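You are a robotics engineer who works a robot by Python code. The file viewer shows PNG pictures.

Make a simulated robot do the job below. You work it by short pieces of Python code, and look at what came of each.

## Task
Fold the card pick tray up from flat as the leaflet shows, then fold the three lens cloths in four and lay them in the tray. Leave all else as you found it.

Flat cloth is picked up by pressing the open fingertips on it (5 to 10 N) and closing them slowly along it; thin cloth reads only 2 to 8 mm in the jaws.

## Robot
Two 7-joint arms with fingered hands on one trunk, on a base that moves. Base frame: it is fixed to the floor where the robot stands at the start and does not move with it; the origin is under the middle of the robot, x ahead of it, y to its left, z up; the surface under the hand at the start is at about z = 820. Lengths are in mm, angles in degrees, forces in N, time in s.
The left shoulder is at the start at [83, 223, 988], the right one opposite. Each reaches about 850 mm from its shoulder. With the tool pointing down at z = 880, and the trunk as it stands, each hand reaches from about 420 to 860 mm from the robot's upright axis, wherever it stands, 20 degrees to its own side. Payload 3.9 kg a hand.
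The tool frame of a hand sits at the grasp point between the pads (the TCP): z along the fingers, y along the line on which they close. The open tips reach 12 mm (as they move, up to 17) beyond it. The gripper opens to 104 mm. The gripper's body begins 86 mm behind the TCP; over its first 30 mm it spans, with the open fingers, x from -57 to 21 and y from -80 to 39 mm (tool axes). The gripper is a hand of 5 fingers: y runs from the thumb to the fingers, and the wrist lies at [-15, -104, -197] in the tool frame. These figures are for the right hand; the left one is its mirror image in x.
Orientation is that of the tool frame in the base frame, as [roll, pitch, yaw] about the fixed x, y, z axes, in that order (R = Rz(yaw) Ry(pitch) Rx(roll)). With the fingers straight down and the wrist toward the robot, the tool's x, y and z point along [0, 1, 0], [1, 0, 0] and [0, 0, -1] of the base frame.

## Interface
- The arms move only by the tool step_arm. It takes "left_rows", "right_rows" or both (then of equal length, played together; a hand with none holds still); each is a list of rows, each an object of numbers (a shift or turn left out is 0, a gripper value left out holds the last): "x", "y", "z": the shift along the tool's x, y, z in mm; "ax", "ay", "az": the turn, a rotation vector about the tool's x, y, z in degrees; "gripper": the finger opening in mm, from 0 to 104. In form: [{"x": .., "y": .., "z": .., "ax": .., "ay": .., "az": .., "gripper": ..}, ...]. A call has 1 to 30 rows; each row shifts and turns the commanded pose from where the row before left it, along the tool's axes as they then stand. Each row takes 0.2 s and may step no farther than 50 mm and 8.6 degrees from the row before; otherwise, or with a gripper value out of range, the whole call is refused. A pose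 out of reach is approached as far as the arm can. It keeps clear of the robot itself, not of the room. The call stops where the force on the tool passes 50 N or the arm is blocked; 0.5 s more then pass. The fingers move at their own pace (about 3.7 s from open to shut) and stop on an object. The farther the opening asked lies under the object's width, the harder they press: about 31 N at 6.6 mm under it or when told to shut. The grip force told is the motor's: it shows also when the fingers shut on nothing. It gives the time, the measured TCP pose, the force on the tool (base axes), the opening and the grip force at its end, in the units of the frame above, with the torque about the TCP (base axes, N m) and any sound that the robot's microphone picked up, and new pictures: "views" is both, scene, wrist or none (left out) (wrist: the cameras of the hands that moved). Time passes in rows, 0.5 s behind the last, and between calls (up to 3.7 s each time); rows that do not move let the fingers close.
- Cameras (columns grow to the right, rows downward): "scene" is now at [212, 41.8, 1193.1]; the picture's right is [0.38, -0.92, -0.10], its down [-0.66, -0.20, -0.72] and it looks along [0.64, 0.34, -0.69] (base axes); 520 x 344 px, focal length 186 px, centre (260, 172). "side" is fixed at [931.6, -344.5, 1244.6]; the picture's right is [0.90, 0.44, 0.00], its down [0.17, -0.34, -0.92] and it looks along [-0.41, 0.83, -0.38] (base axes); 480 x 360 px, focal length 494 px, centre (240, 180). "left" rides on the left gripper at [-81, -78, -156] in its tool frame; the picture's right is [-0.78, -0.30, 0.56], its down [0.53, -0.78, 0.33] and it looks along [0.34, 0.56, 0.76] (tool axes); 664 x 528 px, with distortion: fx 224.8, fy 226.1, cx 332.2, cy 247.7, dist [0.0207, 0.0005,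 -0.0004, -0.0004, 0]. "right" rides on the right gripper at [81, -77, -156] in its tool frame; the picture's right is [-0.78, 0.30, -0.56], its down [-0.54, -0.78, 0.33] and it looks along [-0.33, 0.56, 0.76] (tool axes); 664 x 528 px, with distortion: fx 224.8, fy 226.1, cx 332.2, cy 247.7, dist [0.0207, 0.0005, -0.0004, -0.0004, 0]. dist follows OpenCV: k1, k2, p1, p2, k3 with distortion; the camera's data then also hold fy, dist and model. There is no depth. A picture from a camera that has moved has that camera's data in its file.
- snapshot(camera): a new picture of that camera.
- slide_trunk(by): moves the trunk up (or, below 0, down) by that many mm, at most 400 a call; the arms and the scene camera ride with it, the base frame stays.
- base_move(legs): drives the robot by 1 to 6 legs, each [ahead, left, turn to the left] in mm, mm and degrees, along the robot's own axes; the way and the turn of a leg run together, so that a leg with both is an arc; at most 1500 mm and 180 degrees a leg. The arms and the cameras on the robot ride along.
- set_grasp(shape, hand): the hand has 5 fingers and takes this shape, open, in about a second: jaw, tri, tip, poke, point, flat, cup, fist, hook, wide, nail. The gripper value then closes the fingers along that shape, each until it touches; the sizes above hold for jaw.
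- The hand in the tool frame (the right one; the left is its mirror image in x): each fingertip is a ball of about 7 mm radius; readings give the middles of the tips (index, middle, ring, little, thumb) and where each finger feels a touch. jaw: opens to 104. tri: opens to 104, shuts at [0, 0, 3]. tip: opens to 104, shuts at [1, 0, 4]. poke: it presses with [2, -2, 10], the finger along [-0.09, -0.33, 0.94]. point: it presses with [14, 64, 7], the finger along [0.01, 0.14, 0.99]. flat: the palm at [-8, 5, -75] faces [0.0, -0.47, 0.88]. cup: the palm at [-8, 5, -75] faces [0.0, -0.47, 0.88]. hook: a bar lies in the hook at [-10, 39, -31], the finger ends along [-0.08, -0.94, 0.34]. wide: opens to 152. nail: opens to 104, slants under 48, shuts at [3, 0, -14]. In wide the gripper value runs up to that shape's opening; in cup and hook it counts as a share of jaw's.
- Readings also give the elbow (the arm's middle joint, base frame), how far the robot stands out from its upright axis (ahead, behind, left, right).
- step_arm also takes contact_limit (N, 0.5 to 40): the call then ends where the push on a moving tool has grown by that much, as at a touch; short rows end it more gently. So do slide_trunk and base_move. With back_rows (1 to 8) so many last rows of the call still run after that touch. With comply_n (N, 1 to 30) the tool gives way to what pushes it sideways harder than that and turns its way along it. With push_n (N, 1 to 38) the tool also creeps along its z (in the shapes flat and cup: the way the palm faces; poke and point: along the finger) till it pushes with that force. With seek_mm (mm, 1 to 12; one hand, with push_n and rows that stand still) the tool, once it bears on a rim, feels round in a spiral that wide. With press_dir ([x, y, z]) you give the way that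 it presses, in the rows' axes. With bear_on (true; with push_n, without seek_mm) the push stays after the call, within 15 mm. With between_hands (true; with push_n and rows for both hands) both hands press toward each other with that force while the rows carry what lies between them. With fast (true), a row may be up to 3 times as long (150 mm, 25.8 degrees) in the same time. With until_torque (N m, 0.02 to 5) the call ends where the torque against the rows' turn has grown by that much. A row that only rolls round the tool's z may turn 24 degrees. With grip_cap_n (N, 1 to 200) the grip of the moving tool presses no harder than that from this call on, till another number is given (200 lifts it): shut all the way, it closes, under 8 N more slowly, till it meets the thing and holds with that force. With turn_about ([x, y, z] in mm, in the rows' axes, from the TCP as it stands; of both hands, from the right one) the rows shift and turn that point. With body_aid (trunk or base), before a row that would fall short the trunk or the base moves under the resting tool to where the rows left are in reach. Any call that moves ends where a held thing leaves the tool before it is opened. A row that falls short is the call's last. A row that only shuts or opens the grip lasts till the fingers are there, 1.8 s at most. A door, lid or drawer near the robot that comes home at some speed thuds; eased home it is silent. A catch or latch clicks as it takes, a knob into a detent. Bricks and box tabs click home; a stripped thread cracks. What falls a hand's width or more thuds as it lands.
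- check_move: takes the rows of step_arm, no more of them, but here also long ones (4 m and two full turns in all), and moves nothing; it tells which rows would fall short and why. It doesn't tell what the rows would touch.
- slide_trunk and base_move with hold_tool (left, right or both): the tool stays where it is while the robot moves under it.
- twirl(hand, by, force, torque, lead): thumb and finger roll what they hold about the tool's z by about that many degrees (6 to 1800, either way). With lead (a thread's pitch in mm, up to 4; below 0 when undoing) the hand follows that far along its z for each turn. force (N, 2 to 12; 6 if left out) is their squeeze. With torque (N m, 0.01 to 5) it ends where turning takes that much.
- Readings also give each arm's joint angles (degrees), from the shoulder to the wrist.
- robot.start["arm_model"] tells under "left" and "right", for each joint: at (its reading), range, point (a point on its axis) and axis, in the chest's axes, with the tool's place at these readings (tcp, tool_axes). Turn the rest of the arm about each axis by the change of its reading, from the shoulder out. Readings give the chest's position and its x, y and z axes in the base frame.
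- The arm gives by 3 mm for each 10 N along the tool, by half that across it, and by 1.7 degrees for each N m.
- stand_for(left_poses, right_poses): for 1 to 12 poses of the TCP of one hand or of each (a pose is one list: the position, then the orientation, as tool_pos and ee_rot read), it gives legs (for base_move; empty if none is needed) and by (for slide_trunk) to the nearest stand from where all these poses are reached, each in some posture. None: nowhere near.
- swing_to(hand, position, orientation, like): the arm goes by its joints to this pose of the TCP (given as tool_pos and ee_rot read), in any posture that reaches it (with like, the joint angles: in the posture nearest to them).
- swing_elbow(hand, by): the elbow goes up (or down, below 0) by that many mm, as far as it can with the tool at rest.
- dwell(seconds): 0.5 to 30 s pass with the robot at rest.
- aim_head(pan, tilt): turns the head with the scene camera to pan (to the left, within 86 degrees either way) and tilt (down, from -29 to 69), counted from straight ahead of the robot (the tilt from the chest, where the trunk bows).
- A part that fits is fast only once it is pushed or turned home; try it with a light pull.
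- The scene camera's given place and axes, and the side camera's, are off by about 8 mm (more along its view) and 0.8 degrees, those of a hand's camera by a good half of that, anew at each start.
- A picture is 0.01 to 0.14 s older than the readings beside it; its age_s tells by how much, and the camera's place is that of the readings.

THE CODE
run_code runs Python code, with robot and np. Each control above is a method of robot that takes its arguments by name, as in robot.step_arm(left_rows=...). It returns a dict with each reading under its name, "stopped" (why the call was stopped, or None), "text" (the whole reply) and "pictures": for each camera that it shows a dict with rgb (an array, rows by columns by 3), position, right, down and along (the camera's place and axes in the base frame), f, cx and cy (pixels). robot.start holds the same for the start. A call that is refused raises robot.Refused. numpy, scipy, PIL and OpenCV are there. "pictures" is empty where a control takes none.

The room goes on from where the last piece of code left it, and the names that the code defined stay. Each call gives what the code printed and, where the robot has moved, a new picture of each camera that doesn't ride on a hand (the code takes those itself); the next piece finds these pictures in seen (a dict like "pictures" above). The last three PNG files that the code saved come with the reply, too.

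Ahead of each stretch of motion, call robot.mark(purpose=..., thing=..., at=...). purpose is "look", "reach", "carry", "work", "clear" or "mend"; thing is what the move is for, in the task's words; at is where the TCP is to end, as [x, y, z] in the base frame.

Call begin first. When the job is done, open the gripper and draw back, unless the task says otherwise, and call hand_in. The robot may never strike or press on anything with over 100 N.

Request:
begin()

```text
The code runs in /workdir/runs/start0.
time: 0.0
left_tool_pos: [339.7, 372.4, 1026.2]
left_ee_rot: [-179.9, 0.1, 89.9]
left_wrist_force: [0.0, 0.0, 0.0]
left_moment: [0.0, 0.0, 0.0]
left_width: 103.5
left_finger_force: 0.0
left_shape: jaw
left_fingertips: [[-5.5, 57.8, 3.9], [10.3, 59.0, 3.7], [27.8, 60.2, 0.3], [42.9, 57.1, -18.5], [-0.6, -57.8, 1.3]]
left_joint angles: [63.1, 105.4, -0.1, 125.5, 109.0, -90.4, 34.0]
left_elbow: [31.0, 539.0, 1061.0]
right_tool_pos: [433.5, 52.2, 1004.8]
right_ee_rot: [-179.9, 0.1, 90.0]
right_wrist_force: [0.0, 0.0, 0.0]
right_moment: [0.0, 0.0, 0.0]
right_width: 103.7
right_finger_force: 0.1
right_shape: jaw
right_fingertips: [[6.0, 58.0, 2.8], [-11.0, 58.6, 4.4], [-28.1, 58.7, 0.5], [-43.4, 58.4, -18.8], [0.1, -58.5, 1.9]]
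right_joint angles: [136.6, 10.6, -80.3, 104.9, -92.7, 99.7, -86.3]
right_elbow: [358.0, -264.0, 1163.0]
trunk travel left (down, up): [-122.0, 270.0]
robot x, y, heading: [-0.4, 1.7, 0.1]
stands out: [510.0, 440.0, 620.0, 320.0]
chest position: [45.1, 2.0, 997.8]
chest axes: [[0.9667, -0.0005, -0.2559], [0.0, 1.0, -0.002], [0.2559, 0.0019, 0.9667]]
head pan, tilt: [23.4, 29.9]
at 0 s; pictures: scene, side
```

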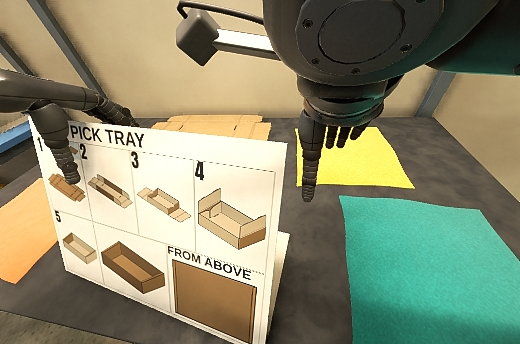

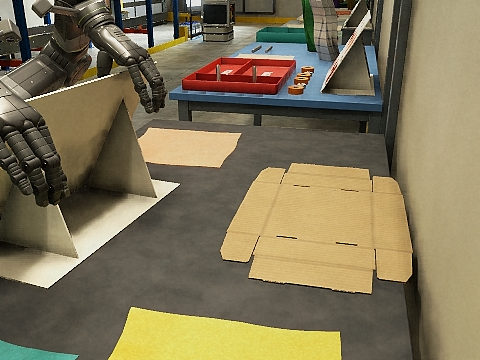

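```python
from PIL import Image
import os, json
print(os.getcwd())
print(robot.start.keys())
P={}
for c in ['scene','side','left','right']:
    r=robot.snapshot(camera=c)
    p=r['pictures'][c]; P[c]=p
    print(c,{k:v for k,v in p.items() if k!='rgb'})
def save(p,name,scale=1,crop=None):
    im=Image.fromarray(p['rgb'] if isinstance(p,dict) else p)
    if crop: im=im.crop(crop)
    if scale!=1: im=im.resize((int(im.width*scale),int(im.height*scale)),Image.LANCZOS)
    im.save(name)
save(P['scene'],'a.png',4,(10,110,310,344))
save(P['left'],'b.png',1.5)
save(P['right'],'c.png',1.5)
print(robot.start['arm_model'])
```

```text
/workdir/runs/start0
dict_keys(['stopped', 'text', 'time', 'left_tool_pos', 'left_ee_rot', 'left_wrist_force', 'left_moment', 'left_width', 'left_finger_force', 'left_shape', 'left_fingertips', 'left_joint angles', 'left_elbow', 'right_tool_pos', 'right_ee_rot', 'right_wrist_force', 'right_moment', 'right_width', 'right_finger_force', 'right_shape', 'right_fingertips', 'right_joint angles', 'right_elbow', 'trunk travel left (down, up)', 'robot x, y, heading', 'stands out', 'chest position', 'chest axes', 'head pan, tilt', 'pictures', 'arm_model'])
scene {'position': array([ 212. ,   41.8, 1193.1]), 'right': array([ 0.3833, -0.9182, -0.0997]), 'down': array([-0.6647, -0.1993, -0.72  ]), 'along': array([ 0.6413,  0.3422, -0.6868]), 'f': 186.2, 'cx': 260.0, 'cy': 172.0, 'age_s': 0.052}
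side {'position': array([ 931.6, -344.5, 1244.6]), 'right': array([0.8962, 0.4437, 0.    ]), 'down': array([ 0.1701, -0.3435, -0.9236]), 'along': array([-0.4098,  0.8277, -0.3833]), 'f': 494.5, 'cx': 240.0, 'cy': 180.0, 'age_s': 0.024}
left {'position': array([ 261.4,  291.3, 1182.6]), 'right': array([-0.2978, -0.7762, -0.5557]), 'down': array([-0.7761,  0.5358, -0.3326]), 'along': array([ 0.5559,  0.3322, -0.762 ]), 'f': 224.8, 'cx': 332.2, 'cy': 247.7, 'fy': 226.1, 'dist': array([ 0.0207,  0.0005, -0.0004, -0.0004,  0.    ]), 'model': 'radial', 'age_s': 0.03}
right {'position': array([ 355.9,  132.8, 1160.5]), 'right': array([ 0.2971, -0.775 ,  0.5578]), 'down': array([-0.7772, -0.5356, -0.3302]), 'along': array([ 0.5547, -0.3355, -0.7614]), 'f': 224.8, 'cx': 332.2, 'cy': 247.7, 'fy': 226.1, 'dist': array([ 0.0207,  0.0005, -0.0004, -0.0004,  0.    ]), 'model': 'radial', 'age_s': 0.037}
{'left': {'at': [63.13, 105.4, -0.11, 125.54, 108.97, -90.44, 33.97], 'range': [[-66.0, 170.0], [-23.0, 147.0], [-147.0, 147.0], [2.0, 144.0], [-164.0, 164.0], [-115.0, 115.0], [-172.0, 172.0]], 'point': [[38.6, 151.6, 0.7], [38.6, 221.1, 0.8], [15.3, 315.8, 12.8], [-30.2, 536.8, 58.5], [20.2, 498.2, 134.2], [124.3, 382.8, 268.9], [167.6, 382.9, 234.9]], 'axis': [[0.0005, -1.0, -0.0019], [0.4509, -0.0015, 0.8926], [0.2375, -0.9638, -0.1216], [0.8595, 0.2668, -0.4359], [-0.5063, 0.5609, -0.655], [-0.3455, -0.8279, -0.4419], [-0.7862, -0.0018, 0.618]], 'slides': [False, False, False, False, False, False, False], 'tcp': [275.8, 368.3, 104.9], 'tool_axes': [[0.0002, 1.0, 0.0032], [0.9667, -0.001, 0.2559], [0.2559, 0.003, -0.9667]]}, 'right': {'at': [136.57, 10.59, -80.33, 104.93, -92.69, 99.67, -86.34], 'range': [[-66.0, 170.0], [-23.0, 147.0], [-147.0, 147.0], [2.0, 144.0], [-164.0, 164.0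], [-115.0, 115.0], [-172.0, 172.0]], 'point': [[38.8, -155.5, 0.1], [38.8, -225.0, 0.0], [105.2, -243.2, 70.2], [260.0, -266.2, 239.0], [256.4, -169.6, 259.5], [221.0, 32.6, 271.1], [264.2, 32.8, 237.1]], 'axis': [[0.0005, -1.0, -0.0019], [0.7271, 0.0017, -0.6866], [0.675, -0.1848, 0.7143], [-0.7378, -0.1668, 0.6541], [-0.1722, 0.9834, 0.0565], [-0.6173, -0.063, -0.7842], [0.7856, 0.0024, -0.6187]], 'slides': [False, False, False, False, False, False, False], 'tcp': [372.2, 48.2, 107.1], 'tool_axes': [[-0.0014, 1.0, 0.0021], [0.9669, 0.0008, 0.2551], [0.2551, 0.0024, -0.9669]]}}
at 0 s; pictures: a.png, b.png, c.png
```

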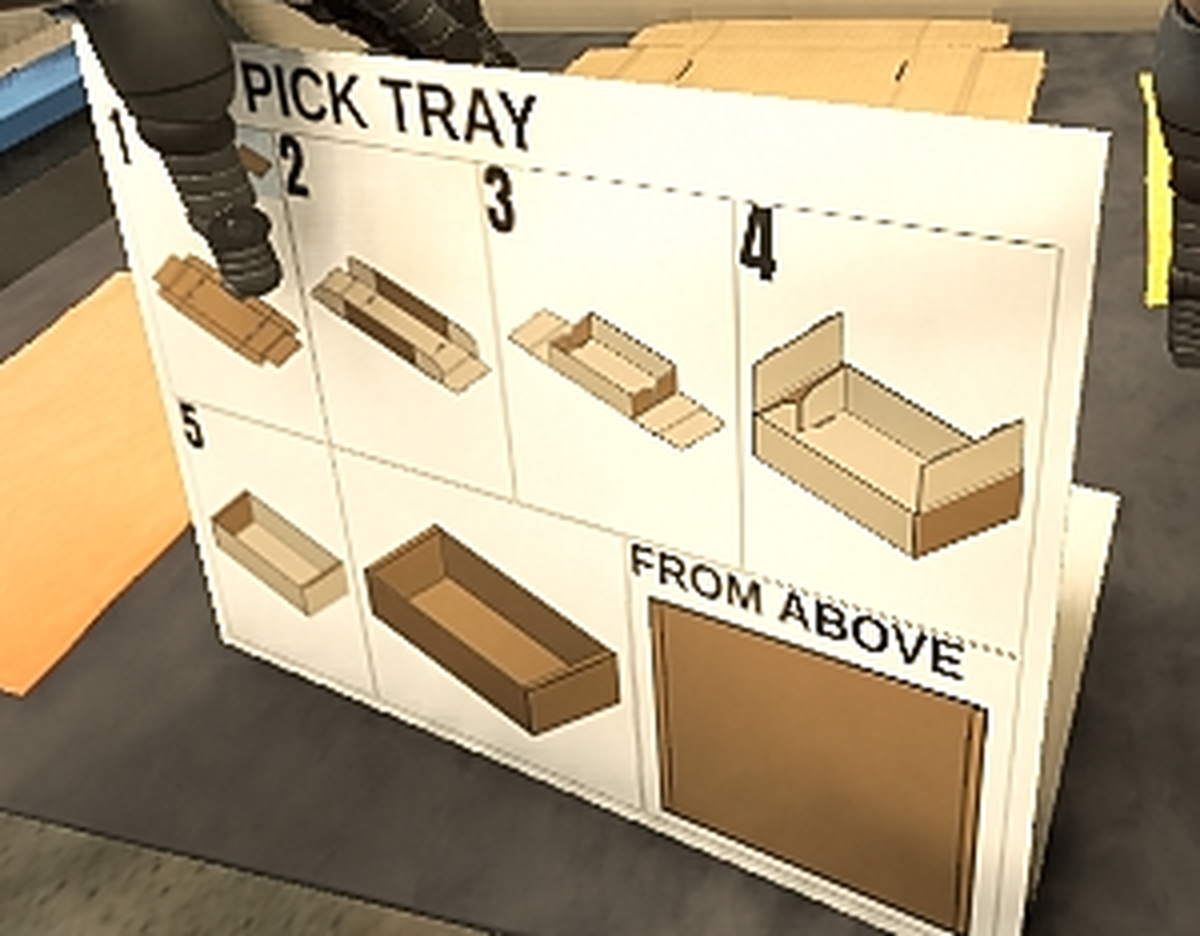

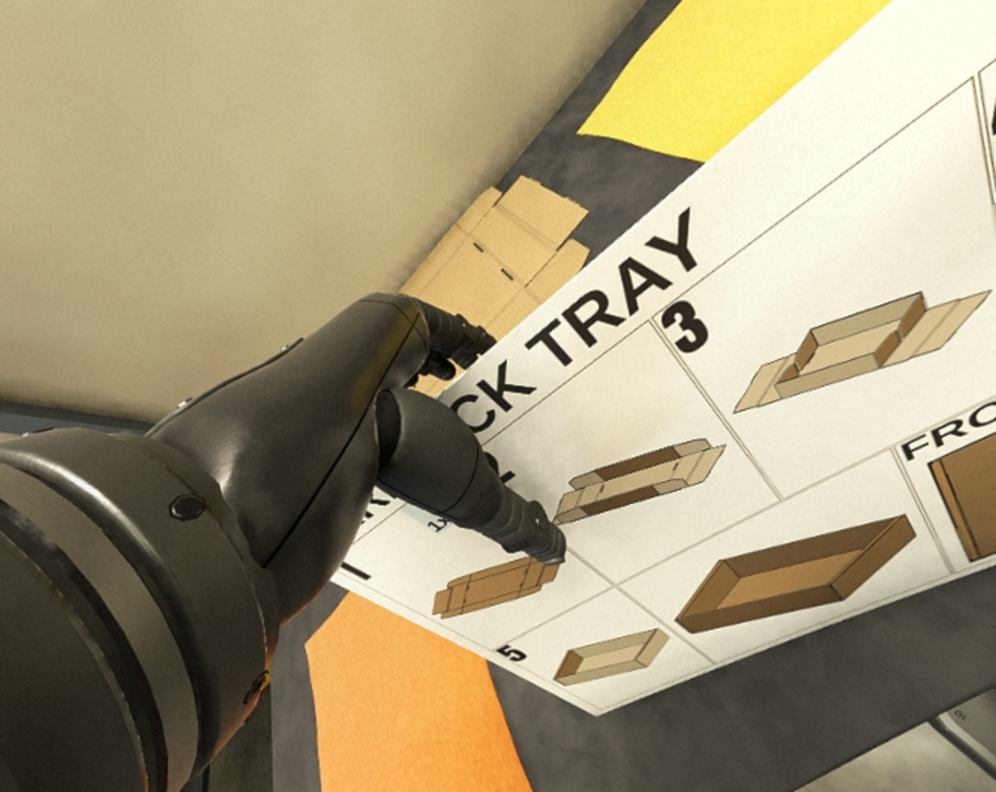

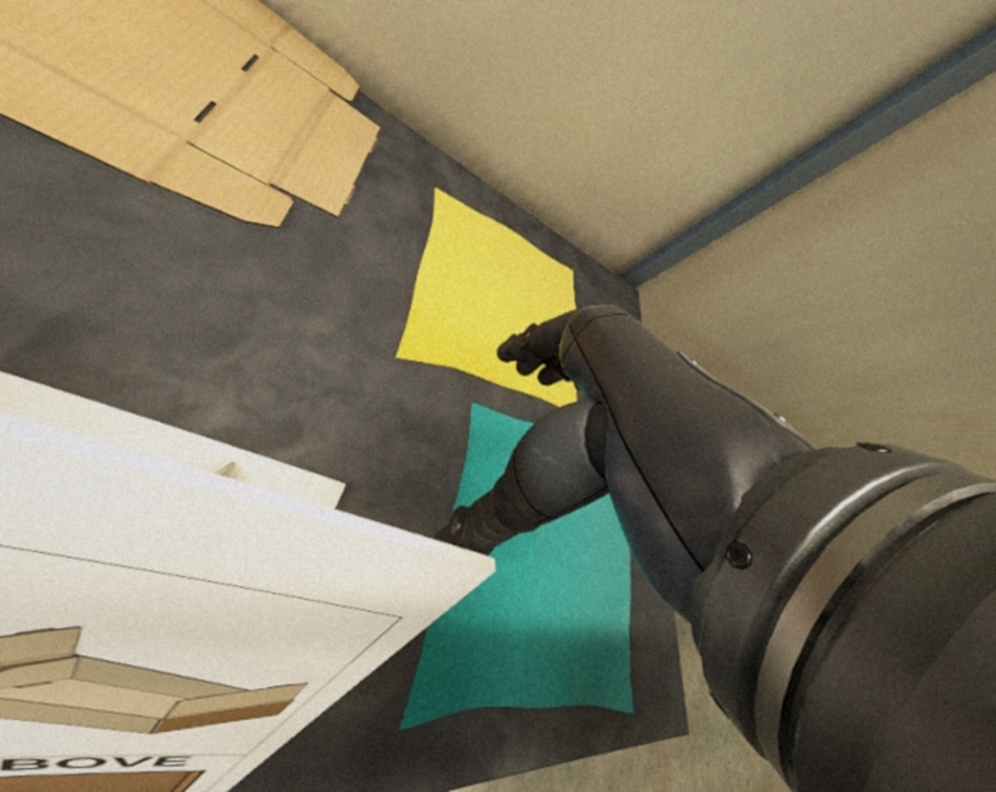

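```python
import cv2
from scipy.spatial.transform import Rotation as Rot
def proj(p,X):
    X=np.atleast_2d(np.array(X,float))-p['position']
    x=X@p['right']; y=X@p['down']; z=X@p['along']
    a=x/z; b=y/z
    if 'dist' in p:
        k1,k2,p1,p2,k3=p['dist']; r2=a*a+b*b
        s=1+k1*r2+k2*r2**2+k3*r2**3
        a,b=a*s+2*p1*a*b+p2*(r2+2*a*a), b*s+p1*(r2+2*b*b)+2*p2*a*b
    u=p['cx']+p['f']*a; v=p['cy']+p.get('fy',p['f'])*b
    u=np.where(z>1,u,-1e4); v=np.where(z>1,v,-1e4)
    return np.stack([u,v],-1)
def ray(p,u,v):
    if 'dist' in p:
        K=np.array([[p['f'],0,p['cx']],[0,p['fy'],p['cy']],[0,0,1.]])
        a,b=cv2.undistortPoints(np.array([[[u,v]]],float),K,np.array(p['dist'],float))[0,0]
    else:
        a=(u-p['cx'])/p['f']; b=(v-p['cy'])/p['f']
    d=a*p['right']+b*p['down']+p['along']
    return d/np.linalg.norm(d)
def hit(p,u,v,z=820):
    d=ray(p,u,v); t=(z-p['position'][2])/d[2]
    return p['position']+t*d
def tri(obs):
    A=np.zeros((3,3)); b=np.zeros(3)
    for p,u,v in obs:
        d=ray(p,u,v); M=np.eye(3)-np.outer(d,d); A+=M; b+=M@p['position']
    X=np.linalg.solve(A,b)
    res=[np.linalg.norm(np.cross(X-p['position'],ray(p,u,v))) for p,u,v in obs]
    return X,np.round(res,1)
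def top(p,name,xr=(200,950),yr=(-450,850),z=820,s=1.0,grid=100):
    # picture: up = +x, left = +y
    H=int((xr[1]-xr[0])*s); W=int((yr[1]-yr[0])*s)
    xs=xr[1]-np.arange(H)/s; ys=yr[1]-np.arange(W)/s
    X,Y=np.meshgrid(xs,ys,indexing='ij')
    uv=proj(p,np.stack([X.ravel(),Y.ravel(),np.full(X.size,z)],-1)).astype(np.float32)
    im=cv2.remap(p['rgb'],uv[:,0].reshape(H,W),uv[:,1].reshape(H,W),cv2.INTER_CUBIC)
    im=np.ascontiguousarray(im)
    if grid:
        ov=im.copy()
        for x in range(int(np.ceil(xr[0]/grid))*grid,int(xr[1])+1,grid):
            r=int(round((xr[1]-x)*s)); cv2.line(ov,(0,r),(W,r),(0,255,255),1)
        for y in range(int(np.ceil(yr[0]/grid))*grid,int(yr[1])+1,grid):
            c=int(round((yr[1]-y)*s)); cv2.line(ov,(c,0),(c,H),(0,255,255),1)
        im=cv2.addWeighted(ov,0.35,im,0.65,0)
        for x in range(int(np.ceil(xr[0]/grid))*grid,int(xr[1])+1,grid):
            r=int(round((xr[1]-x)*s)); cv2.putText(im,str(x),(2,r-2),0,0.4,(255,0,0),1)
        for y in range(int(np.ceil(yr[0]/grid))*grid,int(yr[1])+1,grid):
            c=int(round((yr[1]-y)*s)); cv2.putText(im,str(y),(c+2,12),0,0.4,(255,0,0),1)
    if name: Image.fromarray(im).save(name)
    return im
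P0=dict(P)
top(P['side'],'a.png'); top(P['right'],'b.png'); top(P['left'],'c.png')
```

```text
at 0 s; pictures: a.png, b.png, c.png
```

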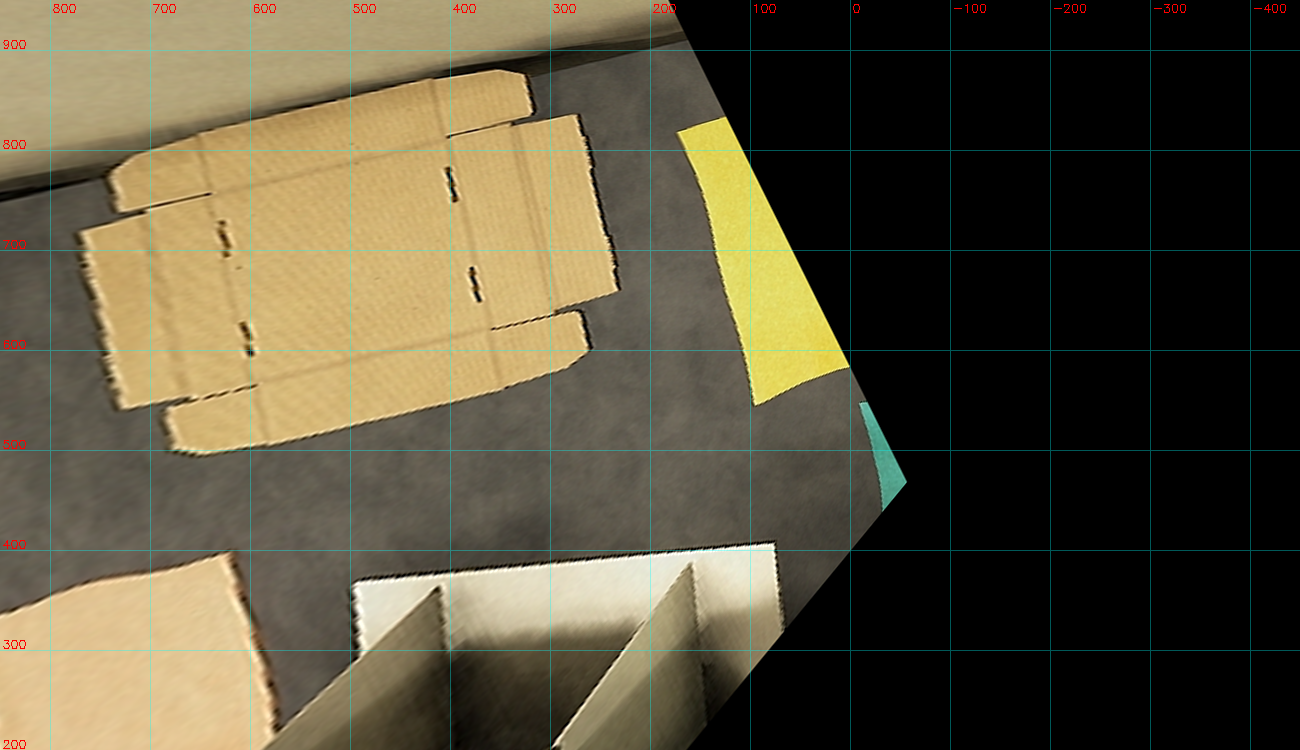

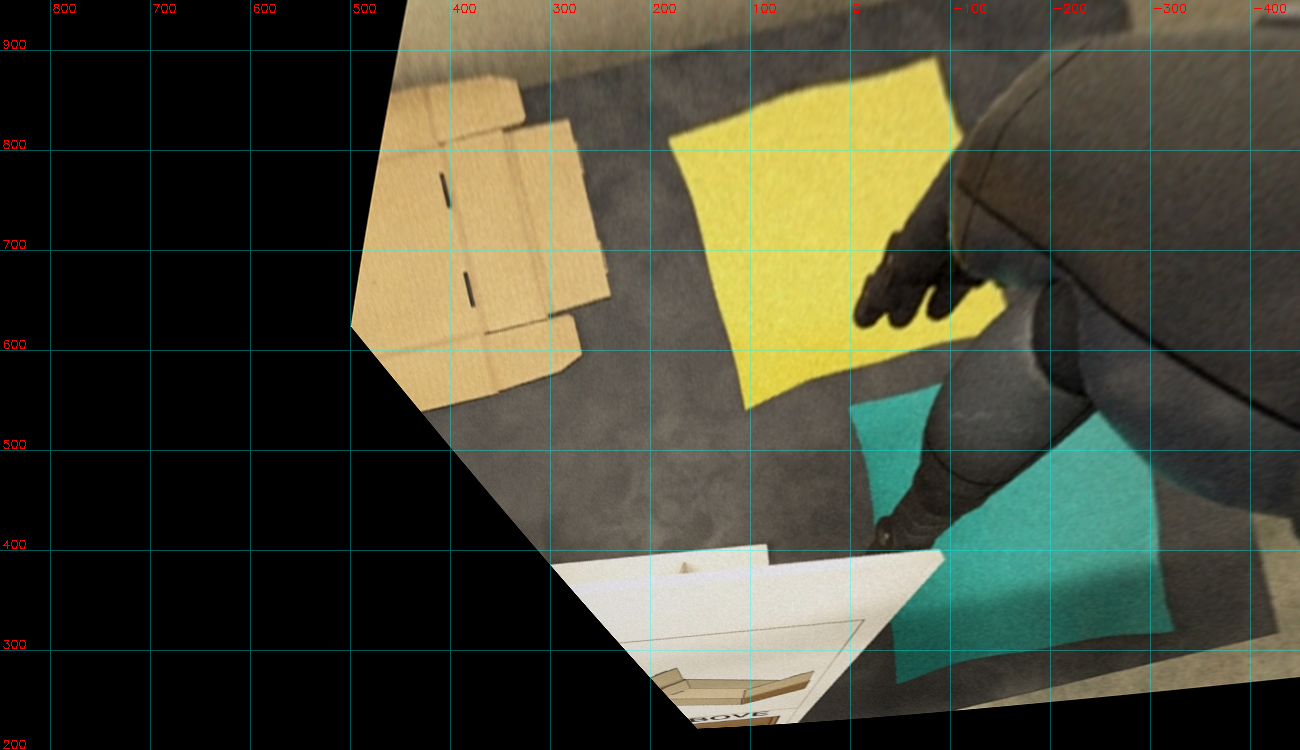

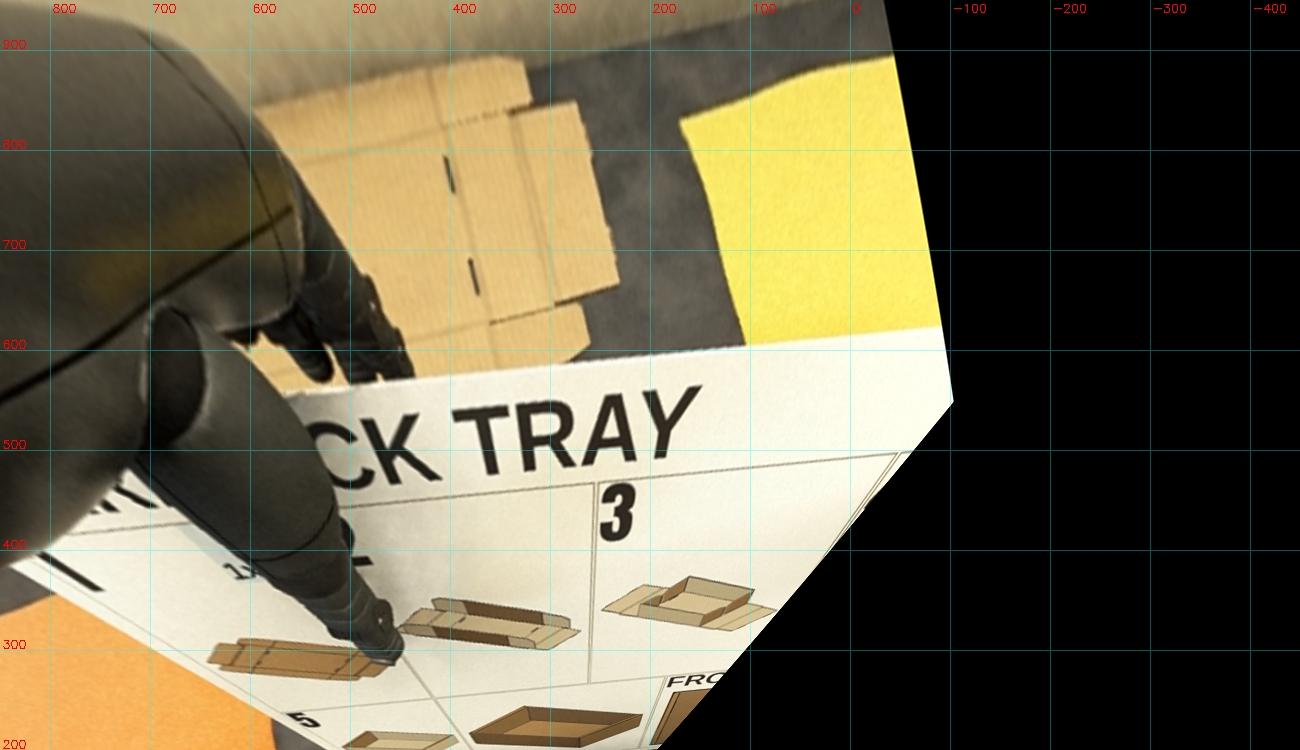

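```python
top(P['scene'],'a.png',xr=(-100,1100),yr=(-600,1200),s=0.7); top(P['left'],'b.png',xr=(-100,1100),yr=(-600,1200),s=0.7)
save(P['side'],'c.png',2.5)
```

```text
at 0 s; pictures: a.png, b.png, c.png
```

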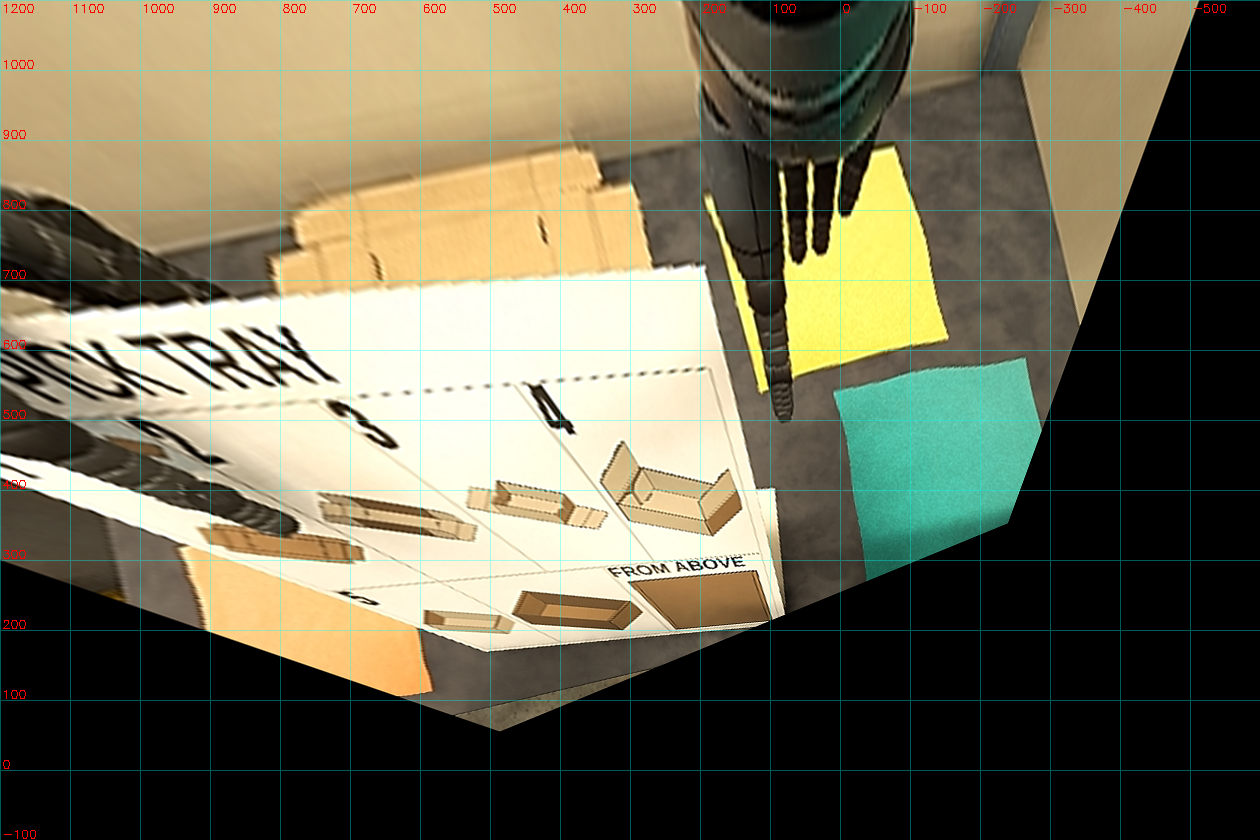

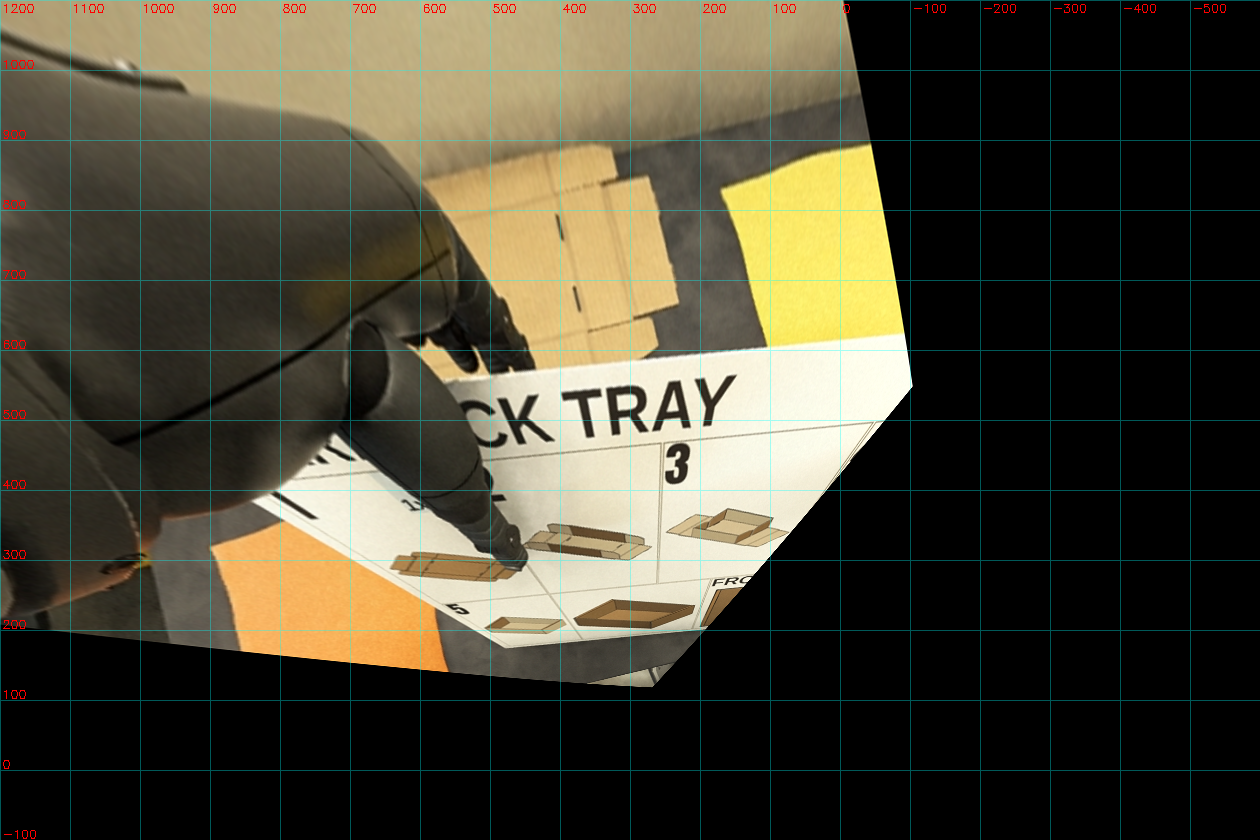

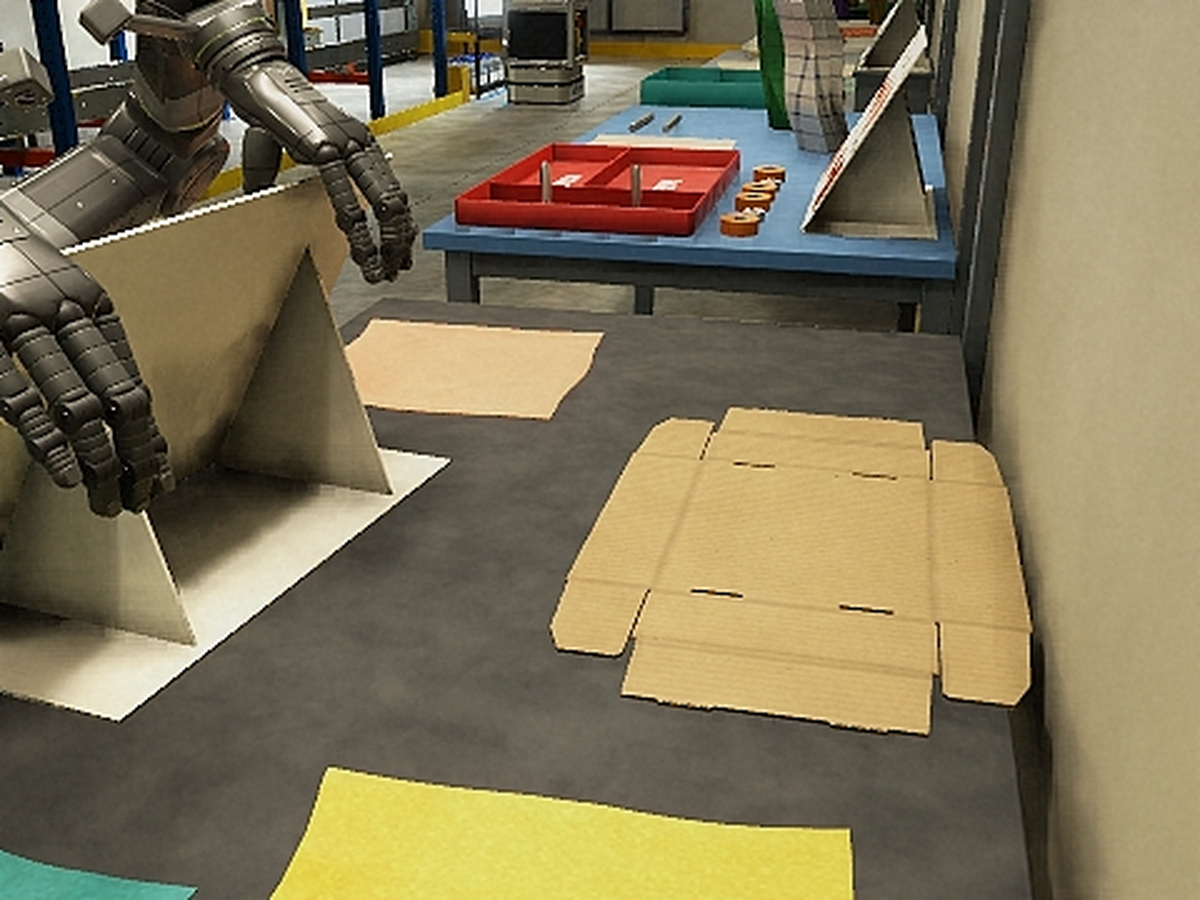

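```python
def zoom(p,name,box,scale,step=10,marks=None):
    im=Image.fromarray(p['rgb']).crop(box).resize(((box[2]-box[0])*scale,(box[3]-box[1])*scale),Image.BICUBIC)
    a=np.array(im); H,W=a.shape[:2]
    for u in range((box[0]//step+1)*step,box[2],step):
        c=int((u-box[0]+0.5)*scale); cv2.line(a,(c,0),(c,6),(255,0,0),1); cv2.line(a,(c,H-6),(c,H),(255,0,0),1)
        if u%(2*step)==0: cv2.putText(a,str(u),(c-12,18),0,0.4,(255,0,0),1)
    for v in range((box[1]//step+1)*step,box[3],step):
        r=int((v-box[1]+0.5)*scale); cv2.line(a,(0,r),(6,r),(255,0,0),1); cv2.line(a,(W-6,r),(W,r),(255,0,0),1)
        if v%(2*step)==0: cv2.putText(a,str(v),(8,r+4),0,0.4,(255,0,0),1)
    if marks is not None:
        for (u,v) in marks:
            cv2.circle(a,(int((u-box[0]+0.5)*scale),int((v-box[1]+0.5)*scale)),3,(0,0,255),1)
    Image.fromarray(a).save(name)
zoom(P['side'],'a.png',(210,150,430,310),6)
zoom(P['right'],'b.png',(0,0,280,170),5)
zoom(P['left'],'c.png',(260,100,420,240),7)
print(tri([(P['scene'],287.3,142.7),(P['right'],330,375)]))
```

```text
(array([ 363.69904317,   84.91910788, 1084.17005863]), array([2.5, 2.5]))
at 0 s; pictures: a.png, b.png, c.png
```

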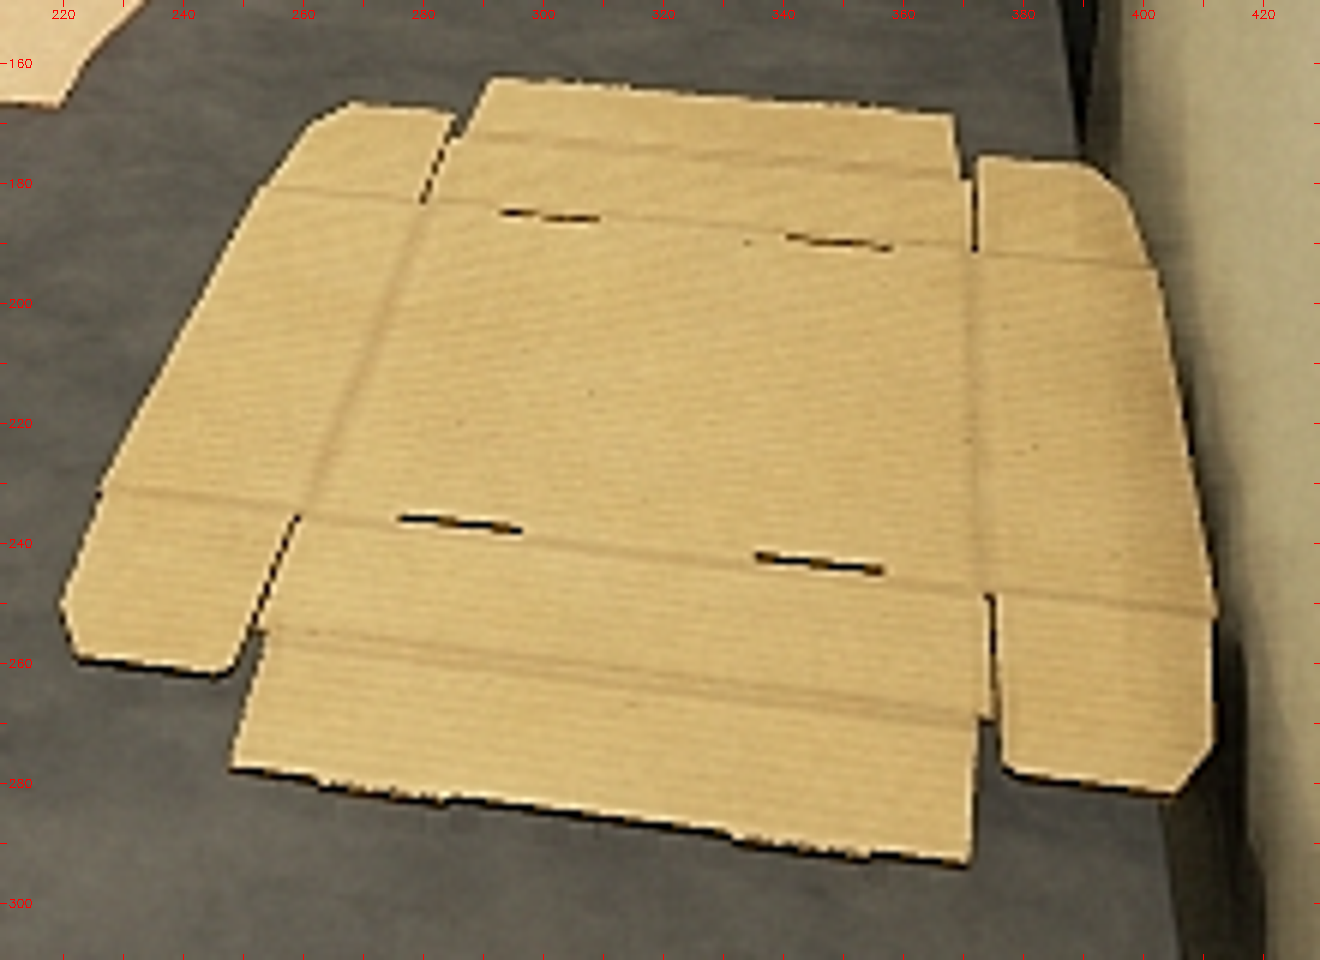

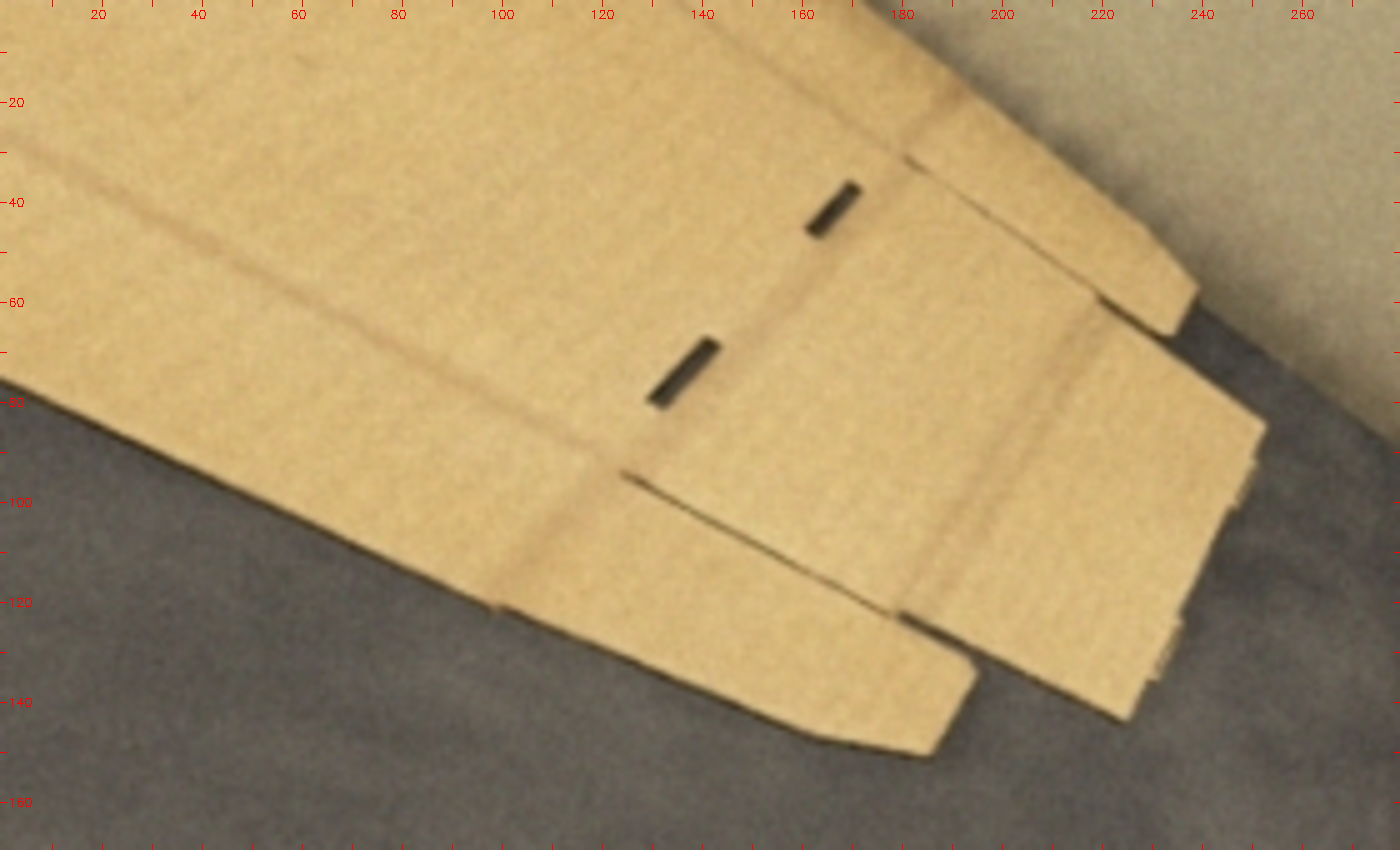

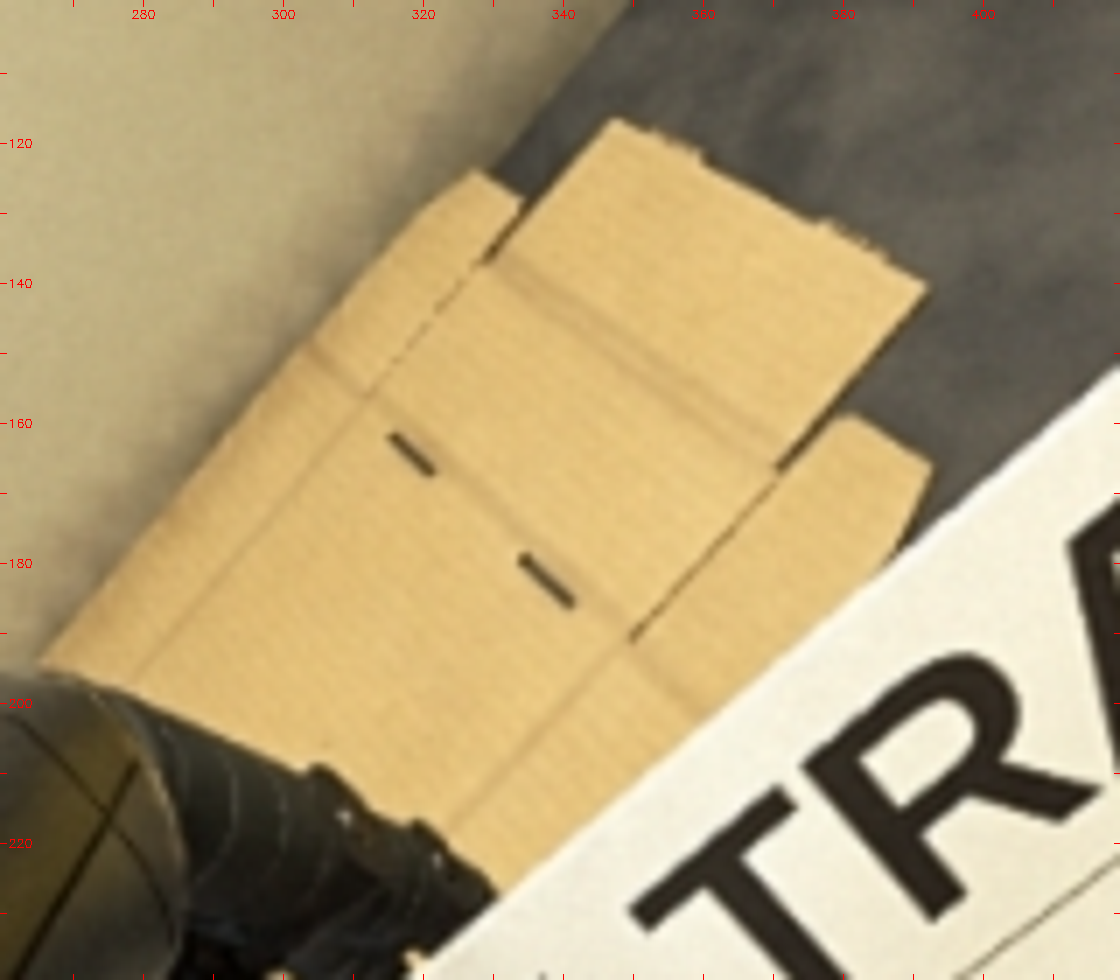

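```python
def zz(box,scale,x,y): return (box[0]+x/scale-0.5, box[1]+y/scale-0.5)
S=lambda x,y: zz((210,150),6,x,y); Rr=lambda x,y: zz((0,0),5,x,y); L=lambda x,y: zz((260,100),7,x,y)
F={
'cutNR':(S(297,515),Rr(622,472),L(630,643)),
'cutFR':(S(990,594),Rr(903,156),L(368,395)),
'endNR':(S(231,767),Rr(1128,722),L(929,287)),
'endFR':(S(970,861),Rr(1268,425),L(614,117)),
'earNR':(S(76,656),Rr(933,756),L(934,465)),
'earFR':(S(1178,792),Rr(1199,287),L(475,168)),
'slotN':(S(460,523),Rr(684,373),L(547,581)),
'slotF':(S(820,563),Rr(834,210),L(412,455)),
'notchN':(S(262,630),Rr(898,615),L(778,472)),
'notchF':(S(985,718),Rr(1097,297),L(486,262)),
}
th=np.radians(13.2); nv=np.array([np.cos(th),np.sin(th),0]); lv=np.array([-np.sin(th),np.cos(th),0])
RT=np.stack([nv,lv,[0,0,1]],1)  # table -> base
def T(X): return np.round(np.array(X)@RT,1)
def B(X): return RT@np.array(X,float)
for k,(s,r,l) in F.items():
    X,res=tri([(P['side'],*s),(P['right'],*r),(P['left'],*l)])
    print(k,T(X),res,'| side',T(hit(P['side'],*s,823)),'right',T(hit(P['right'],*r,823)),'left',T(hit(P['left'],*l,823)))
for k,s in {'cutNL':S(423,204),'cutFL':S(975,251),'endNL':S(491,78),'endFL':S(954,115),'earNL':S(349,102),'earFL':S(1085,165),'wNL':S(265,186),'wNR':S(100,486),'wFL':S(1157,269),'wFR':S(1217,614),'tbl1':S(1160,800),'tbl2':S(1052,20),'wall1':S(1262,900),'wall2':S(1125,50)}.items():
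    print(k,T(hit(P['side'],*s,823)))
print('leaflet top R',T([363.7,84.9,1084]))
for k,(u,v) in {'baseBR':(48,287.5),'baseBL':(180,183)}.items(): print(k,T(hit(P['side'],u,v,823)))
print(T(hit(P['scene'],10+222/4,110+640/4)))
r=robot.check_move(left_rows=[{'z':-150}]); print(r)
```

```text
cutNR [685.8 211.5 821. ] [2.7 4.6 4.4] | side [687.3 202.4 823. ] right [681.4 214.3 823. ] left [688.9 208.8 823. ]
cutFR [883.9 212.5 820.6] [3.1 6.5 6.6] | side [883.6 201.9 823. ] right [874.4 215.8 823. ] left [890.  208.5 823. ]
endNR [694.8  78.1 821.3] [2.7 6.  5.8] | side [696.2  70.8 823. ] right [689.4  83.1 823. ] left [699.   73.3 823. ]
endFR [877.2  79.3 821.5] [2.8 6.1 6.4] | side [876.7  72.1 823. ] right [869.1  83.9 823. ] left [884.7  74.3 823. ]
earNR [643.2 119.  822.4] [2.8 5.5 5.1] | side [644.6 112.8 823. ] right [639.9 123.7 823. ] left [647.7 114.8 823. ]
earFR [928.  121.4 821.3] [2.8 6.7 6.9] | side [927.3 113.5 823. ] right [918.3 125.9 823. ] left [935.9 116.3 823. ]
slotN [733.  215.9 821.5] [2.4 5.6 5.4] | side [734.3 208.5 823. ] right [726.9 218.8 823. ] left [737.9 212.7 823. ]
slotF [836.5 216.8 821. ] [2.3 5.8 5.8] | side [837.  208.7 823. ] right [828.1 219.3 823. ] left [842.  213.4 823. ]
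notchN [688.7 145.  821.1] [2.5 5.5 5.3] | side [690.4 137.2 823. ] right [683.1 148.6 823. ] left [692.5 141.3 823. ]
notchF [881.7 146.8 820.6] [3.1 6.3 6.4] | side [881.2 137.  823. ] right [873. 151. 823.] left [887.4 142.4 823. ]
cutNL [687.1 441.6 823. ]
cutFL [882.5 443.7 823. ]
endNL [693.7 577.6 823. ]
endFL [876.2 577.7 823. ]
earNL [642.5 537.8 823. ]
earFL [923.8 535.5 823. ]
wNL [627.6 445.2 823. ]
wNR [626.8 206.5 823. ]
wFL [943.7 442.2 823. ]
wFR [944.1 205.  823. ]
tbl1 [922.7 108.9 823. ]
tbl2 [917.7 702.5 823. ]
wall1 [943.2  71.9 823. ]
wall2 [945.9 670.6 823. ]
leaflet top R [ 3.735e+02 -4.000e-01  1.084e+03]
baseBR [417.5 -21.2 823. ]
baseBL [473.2 394.5 823. ]
[280.8 453.9 820. ]
{'stopped': None, 'text': 'every row is in reach\nleft fingertips at the last pose, as now bent (base frame): [[397.0, 365.0, 1175.0], [398.0, 382.0, 1174.0], [399.0, 399.0, 1178.0], [396.0, 414.0, 1197.0], [280.0, 371.0, 1176.0]]', 'every row is in reach': '', 'left fingertips at the last pose, as now bent (base frame)': [[397.0, 365.0, 1175.0], [398.0, 382.0, 1174.0], [399.0, 399.0, 1178.0], [396.0, 414.0, 1197.0], [280.0, 371.0, 1176.0]], 'pictures': {}}
at 0 s; pictures: scene, side
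```

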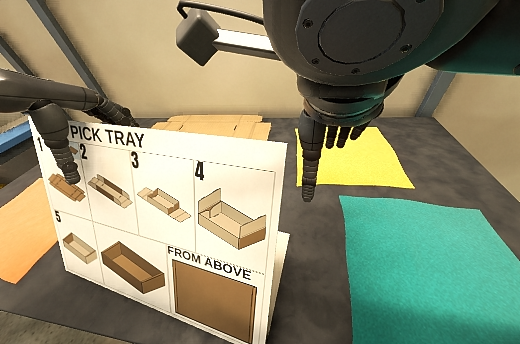

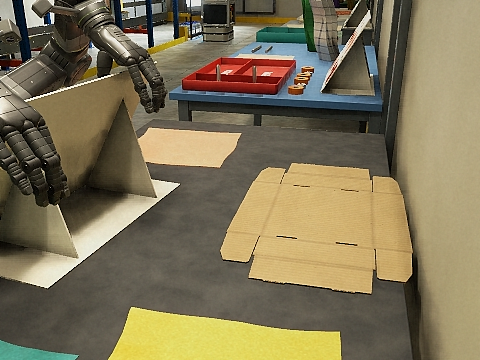

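```python
AM=robot.start['arm_model']
def pose(r,h):
    return np.array(r[h+'_tool_pos'],float), Rot.from_euler('xyz',r[h+'_ee_rot'],degrees=True).as_matrix()
ST=dict(robot.start)
def upd(r,show=True):
    for k,v in r.items():
        if k not in('pictures',): ST[k]=v
    if show: print(r['text'])
    return r
robot.mark(purpose='reach',thing='card pick tray (over the leaflet)',at=[340,372,1226])
r=upd(robot.slide_trunk(by=200))
for c in ['left','right']: P[c]=robot.snapshot(camera=c)['pictures'][c]
save(P['left'],'b.png',1.5); save(P['right'],'c.png',1.5)
```

```text
time: 3.2
left_tool_pos: [339.4, 372.6, 1226.0]
left_ee_rot: [-179.9, 0.2, 89.9]
left_wrist_force: [-0.2, 0.0, 0.3]
left_moment: [-0.01, 0.0, 0.0]
left_width: 103.5
left_finger_force: 0.1
left_shape: jaw
left_fingertips: [[-5.5, 57.8, 3.9], [10.3, 59.0, 3.7], [27.8, 60.2, 0.3], [42.9, 57.1, -18.5], [-0.6, -57.8, 1.3]]
left_joint angles: [23.7, 110.1, 10.7, 120.2, 105.0, -76.5, 32.8]
left_elbow: [-11.0, 529.0, 1322.0]
right_tool_pos: [432.9, 52.8, 1204.2]
right_ee_rot: [-179.9, 0.0, 90.0]
right_wrist_force: [0.0, 0.0, 0.1]
right_moment: [-0.01, -0.01, -0.01]
right_width: 103.7
right_finger_force: 0.1
right_shape: jaw
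right_fingertips: [[6.0, 58.0, 2.8], [-11.0, 58.6, 4.4], [-28.1, 58.7, 0.5], [-43.4, 58.4, -18.8], [0.1, -58.5, 1.9]]
right_joint angles: [118.7, 10.7, -84.9, 96.4, -98.8, 94.1, -94.9]
right_elbow: [303.0, -264.0, 1359.0]
trunk travel left (down, up): [-322.0, 70.0]
robot x, y, heading: [-0.4, 1.7, 0.1]
stands out: [510.0, 350.0, 610.0, 320.0]
chest position: [-24.1, 2.5, 1207.0]
chest axes: [[0.9998, -0.0001, -0.0195], [0.0, 1.0, -0.0021], [0.0195, 0.0021, 0.9998]]
head pan, tilt: [23.4, 29.9]
at 3 s; pictures: scene, side, b.png, c.png
```

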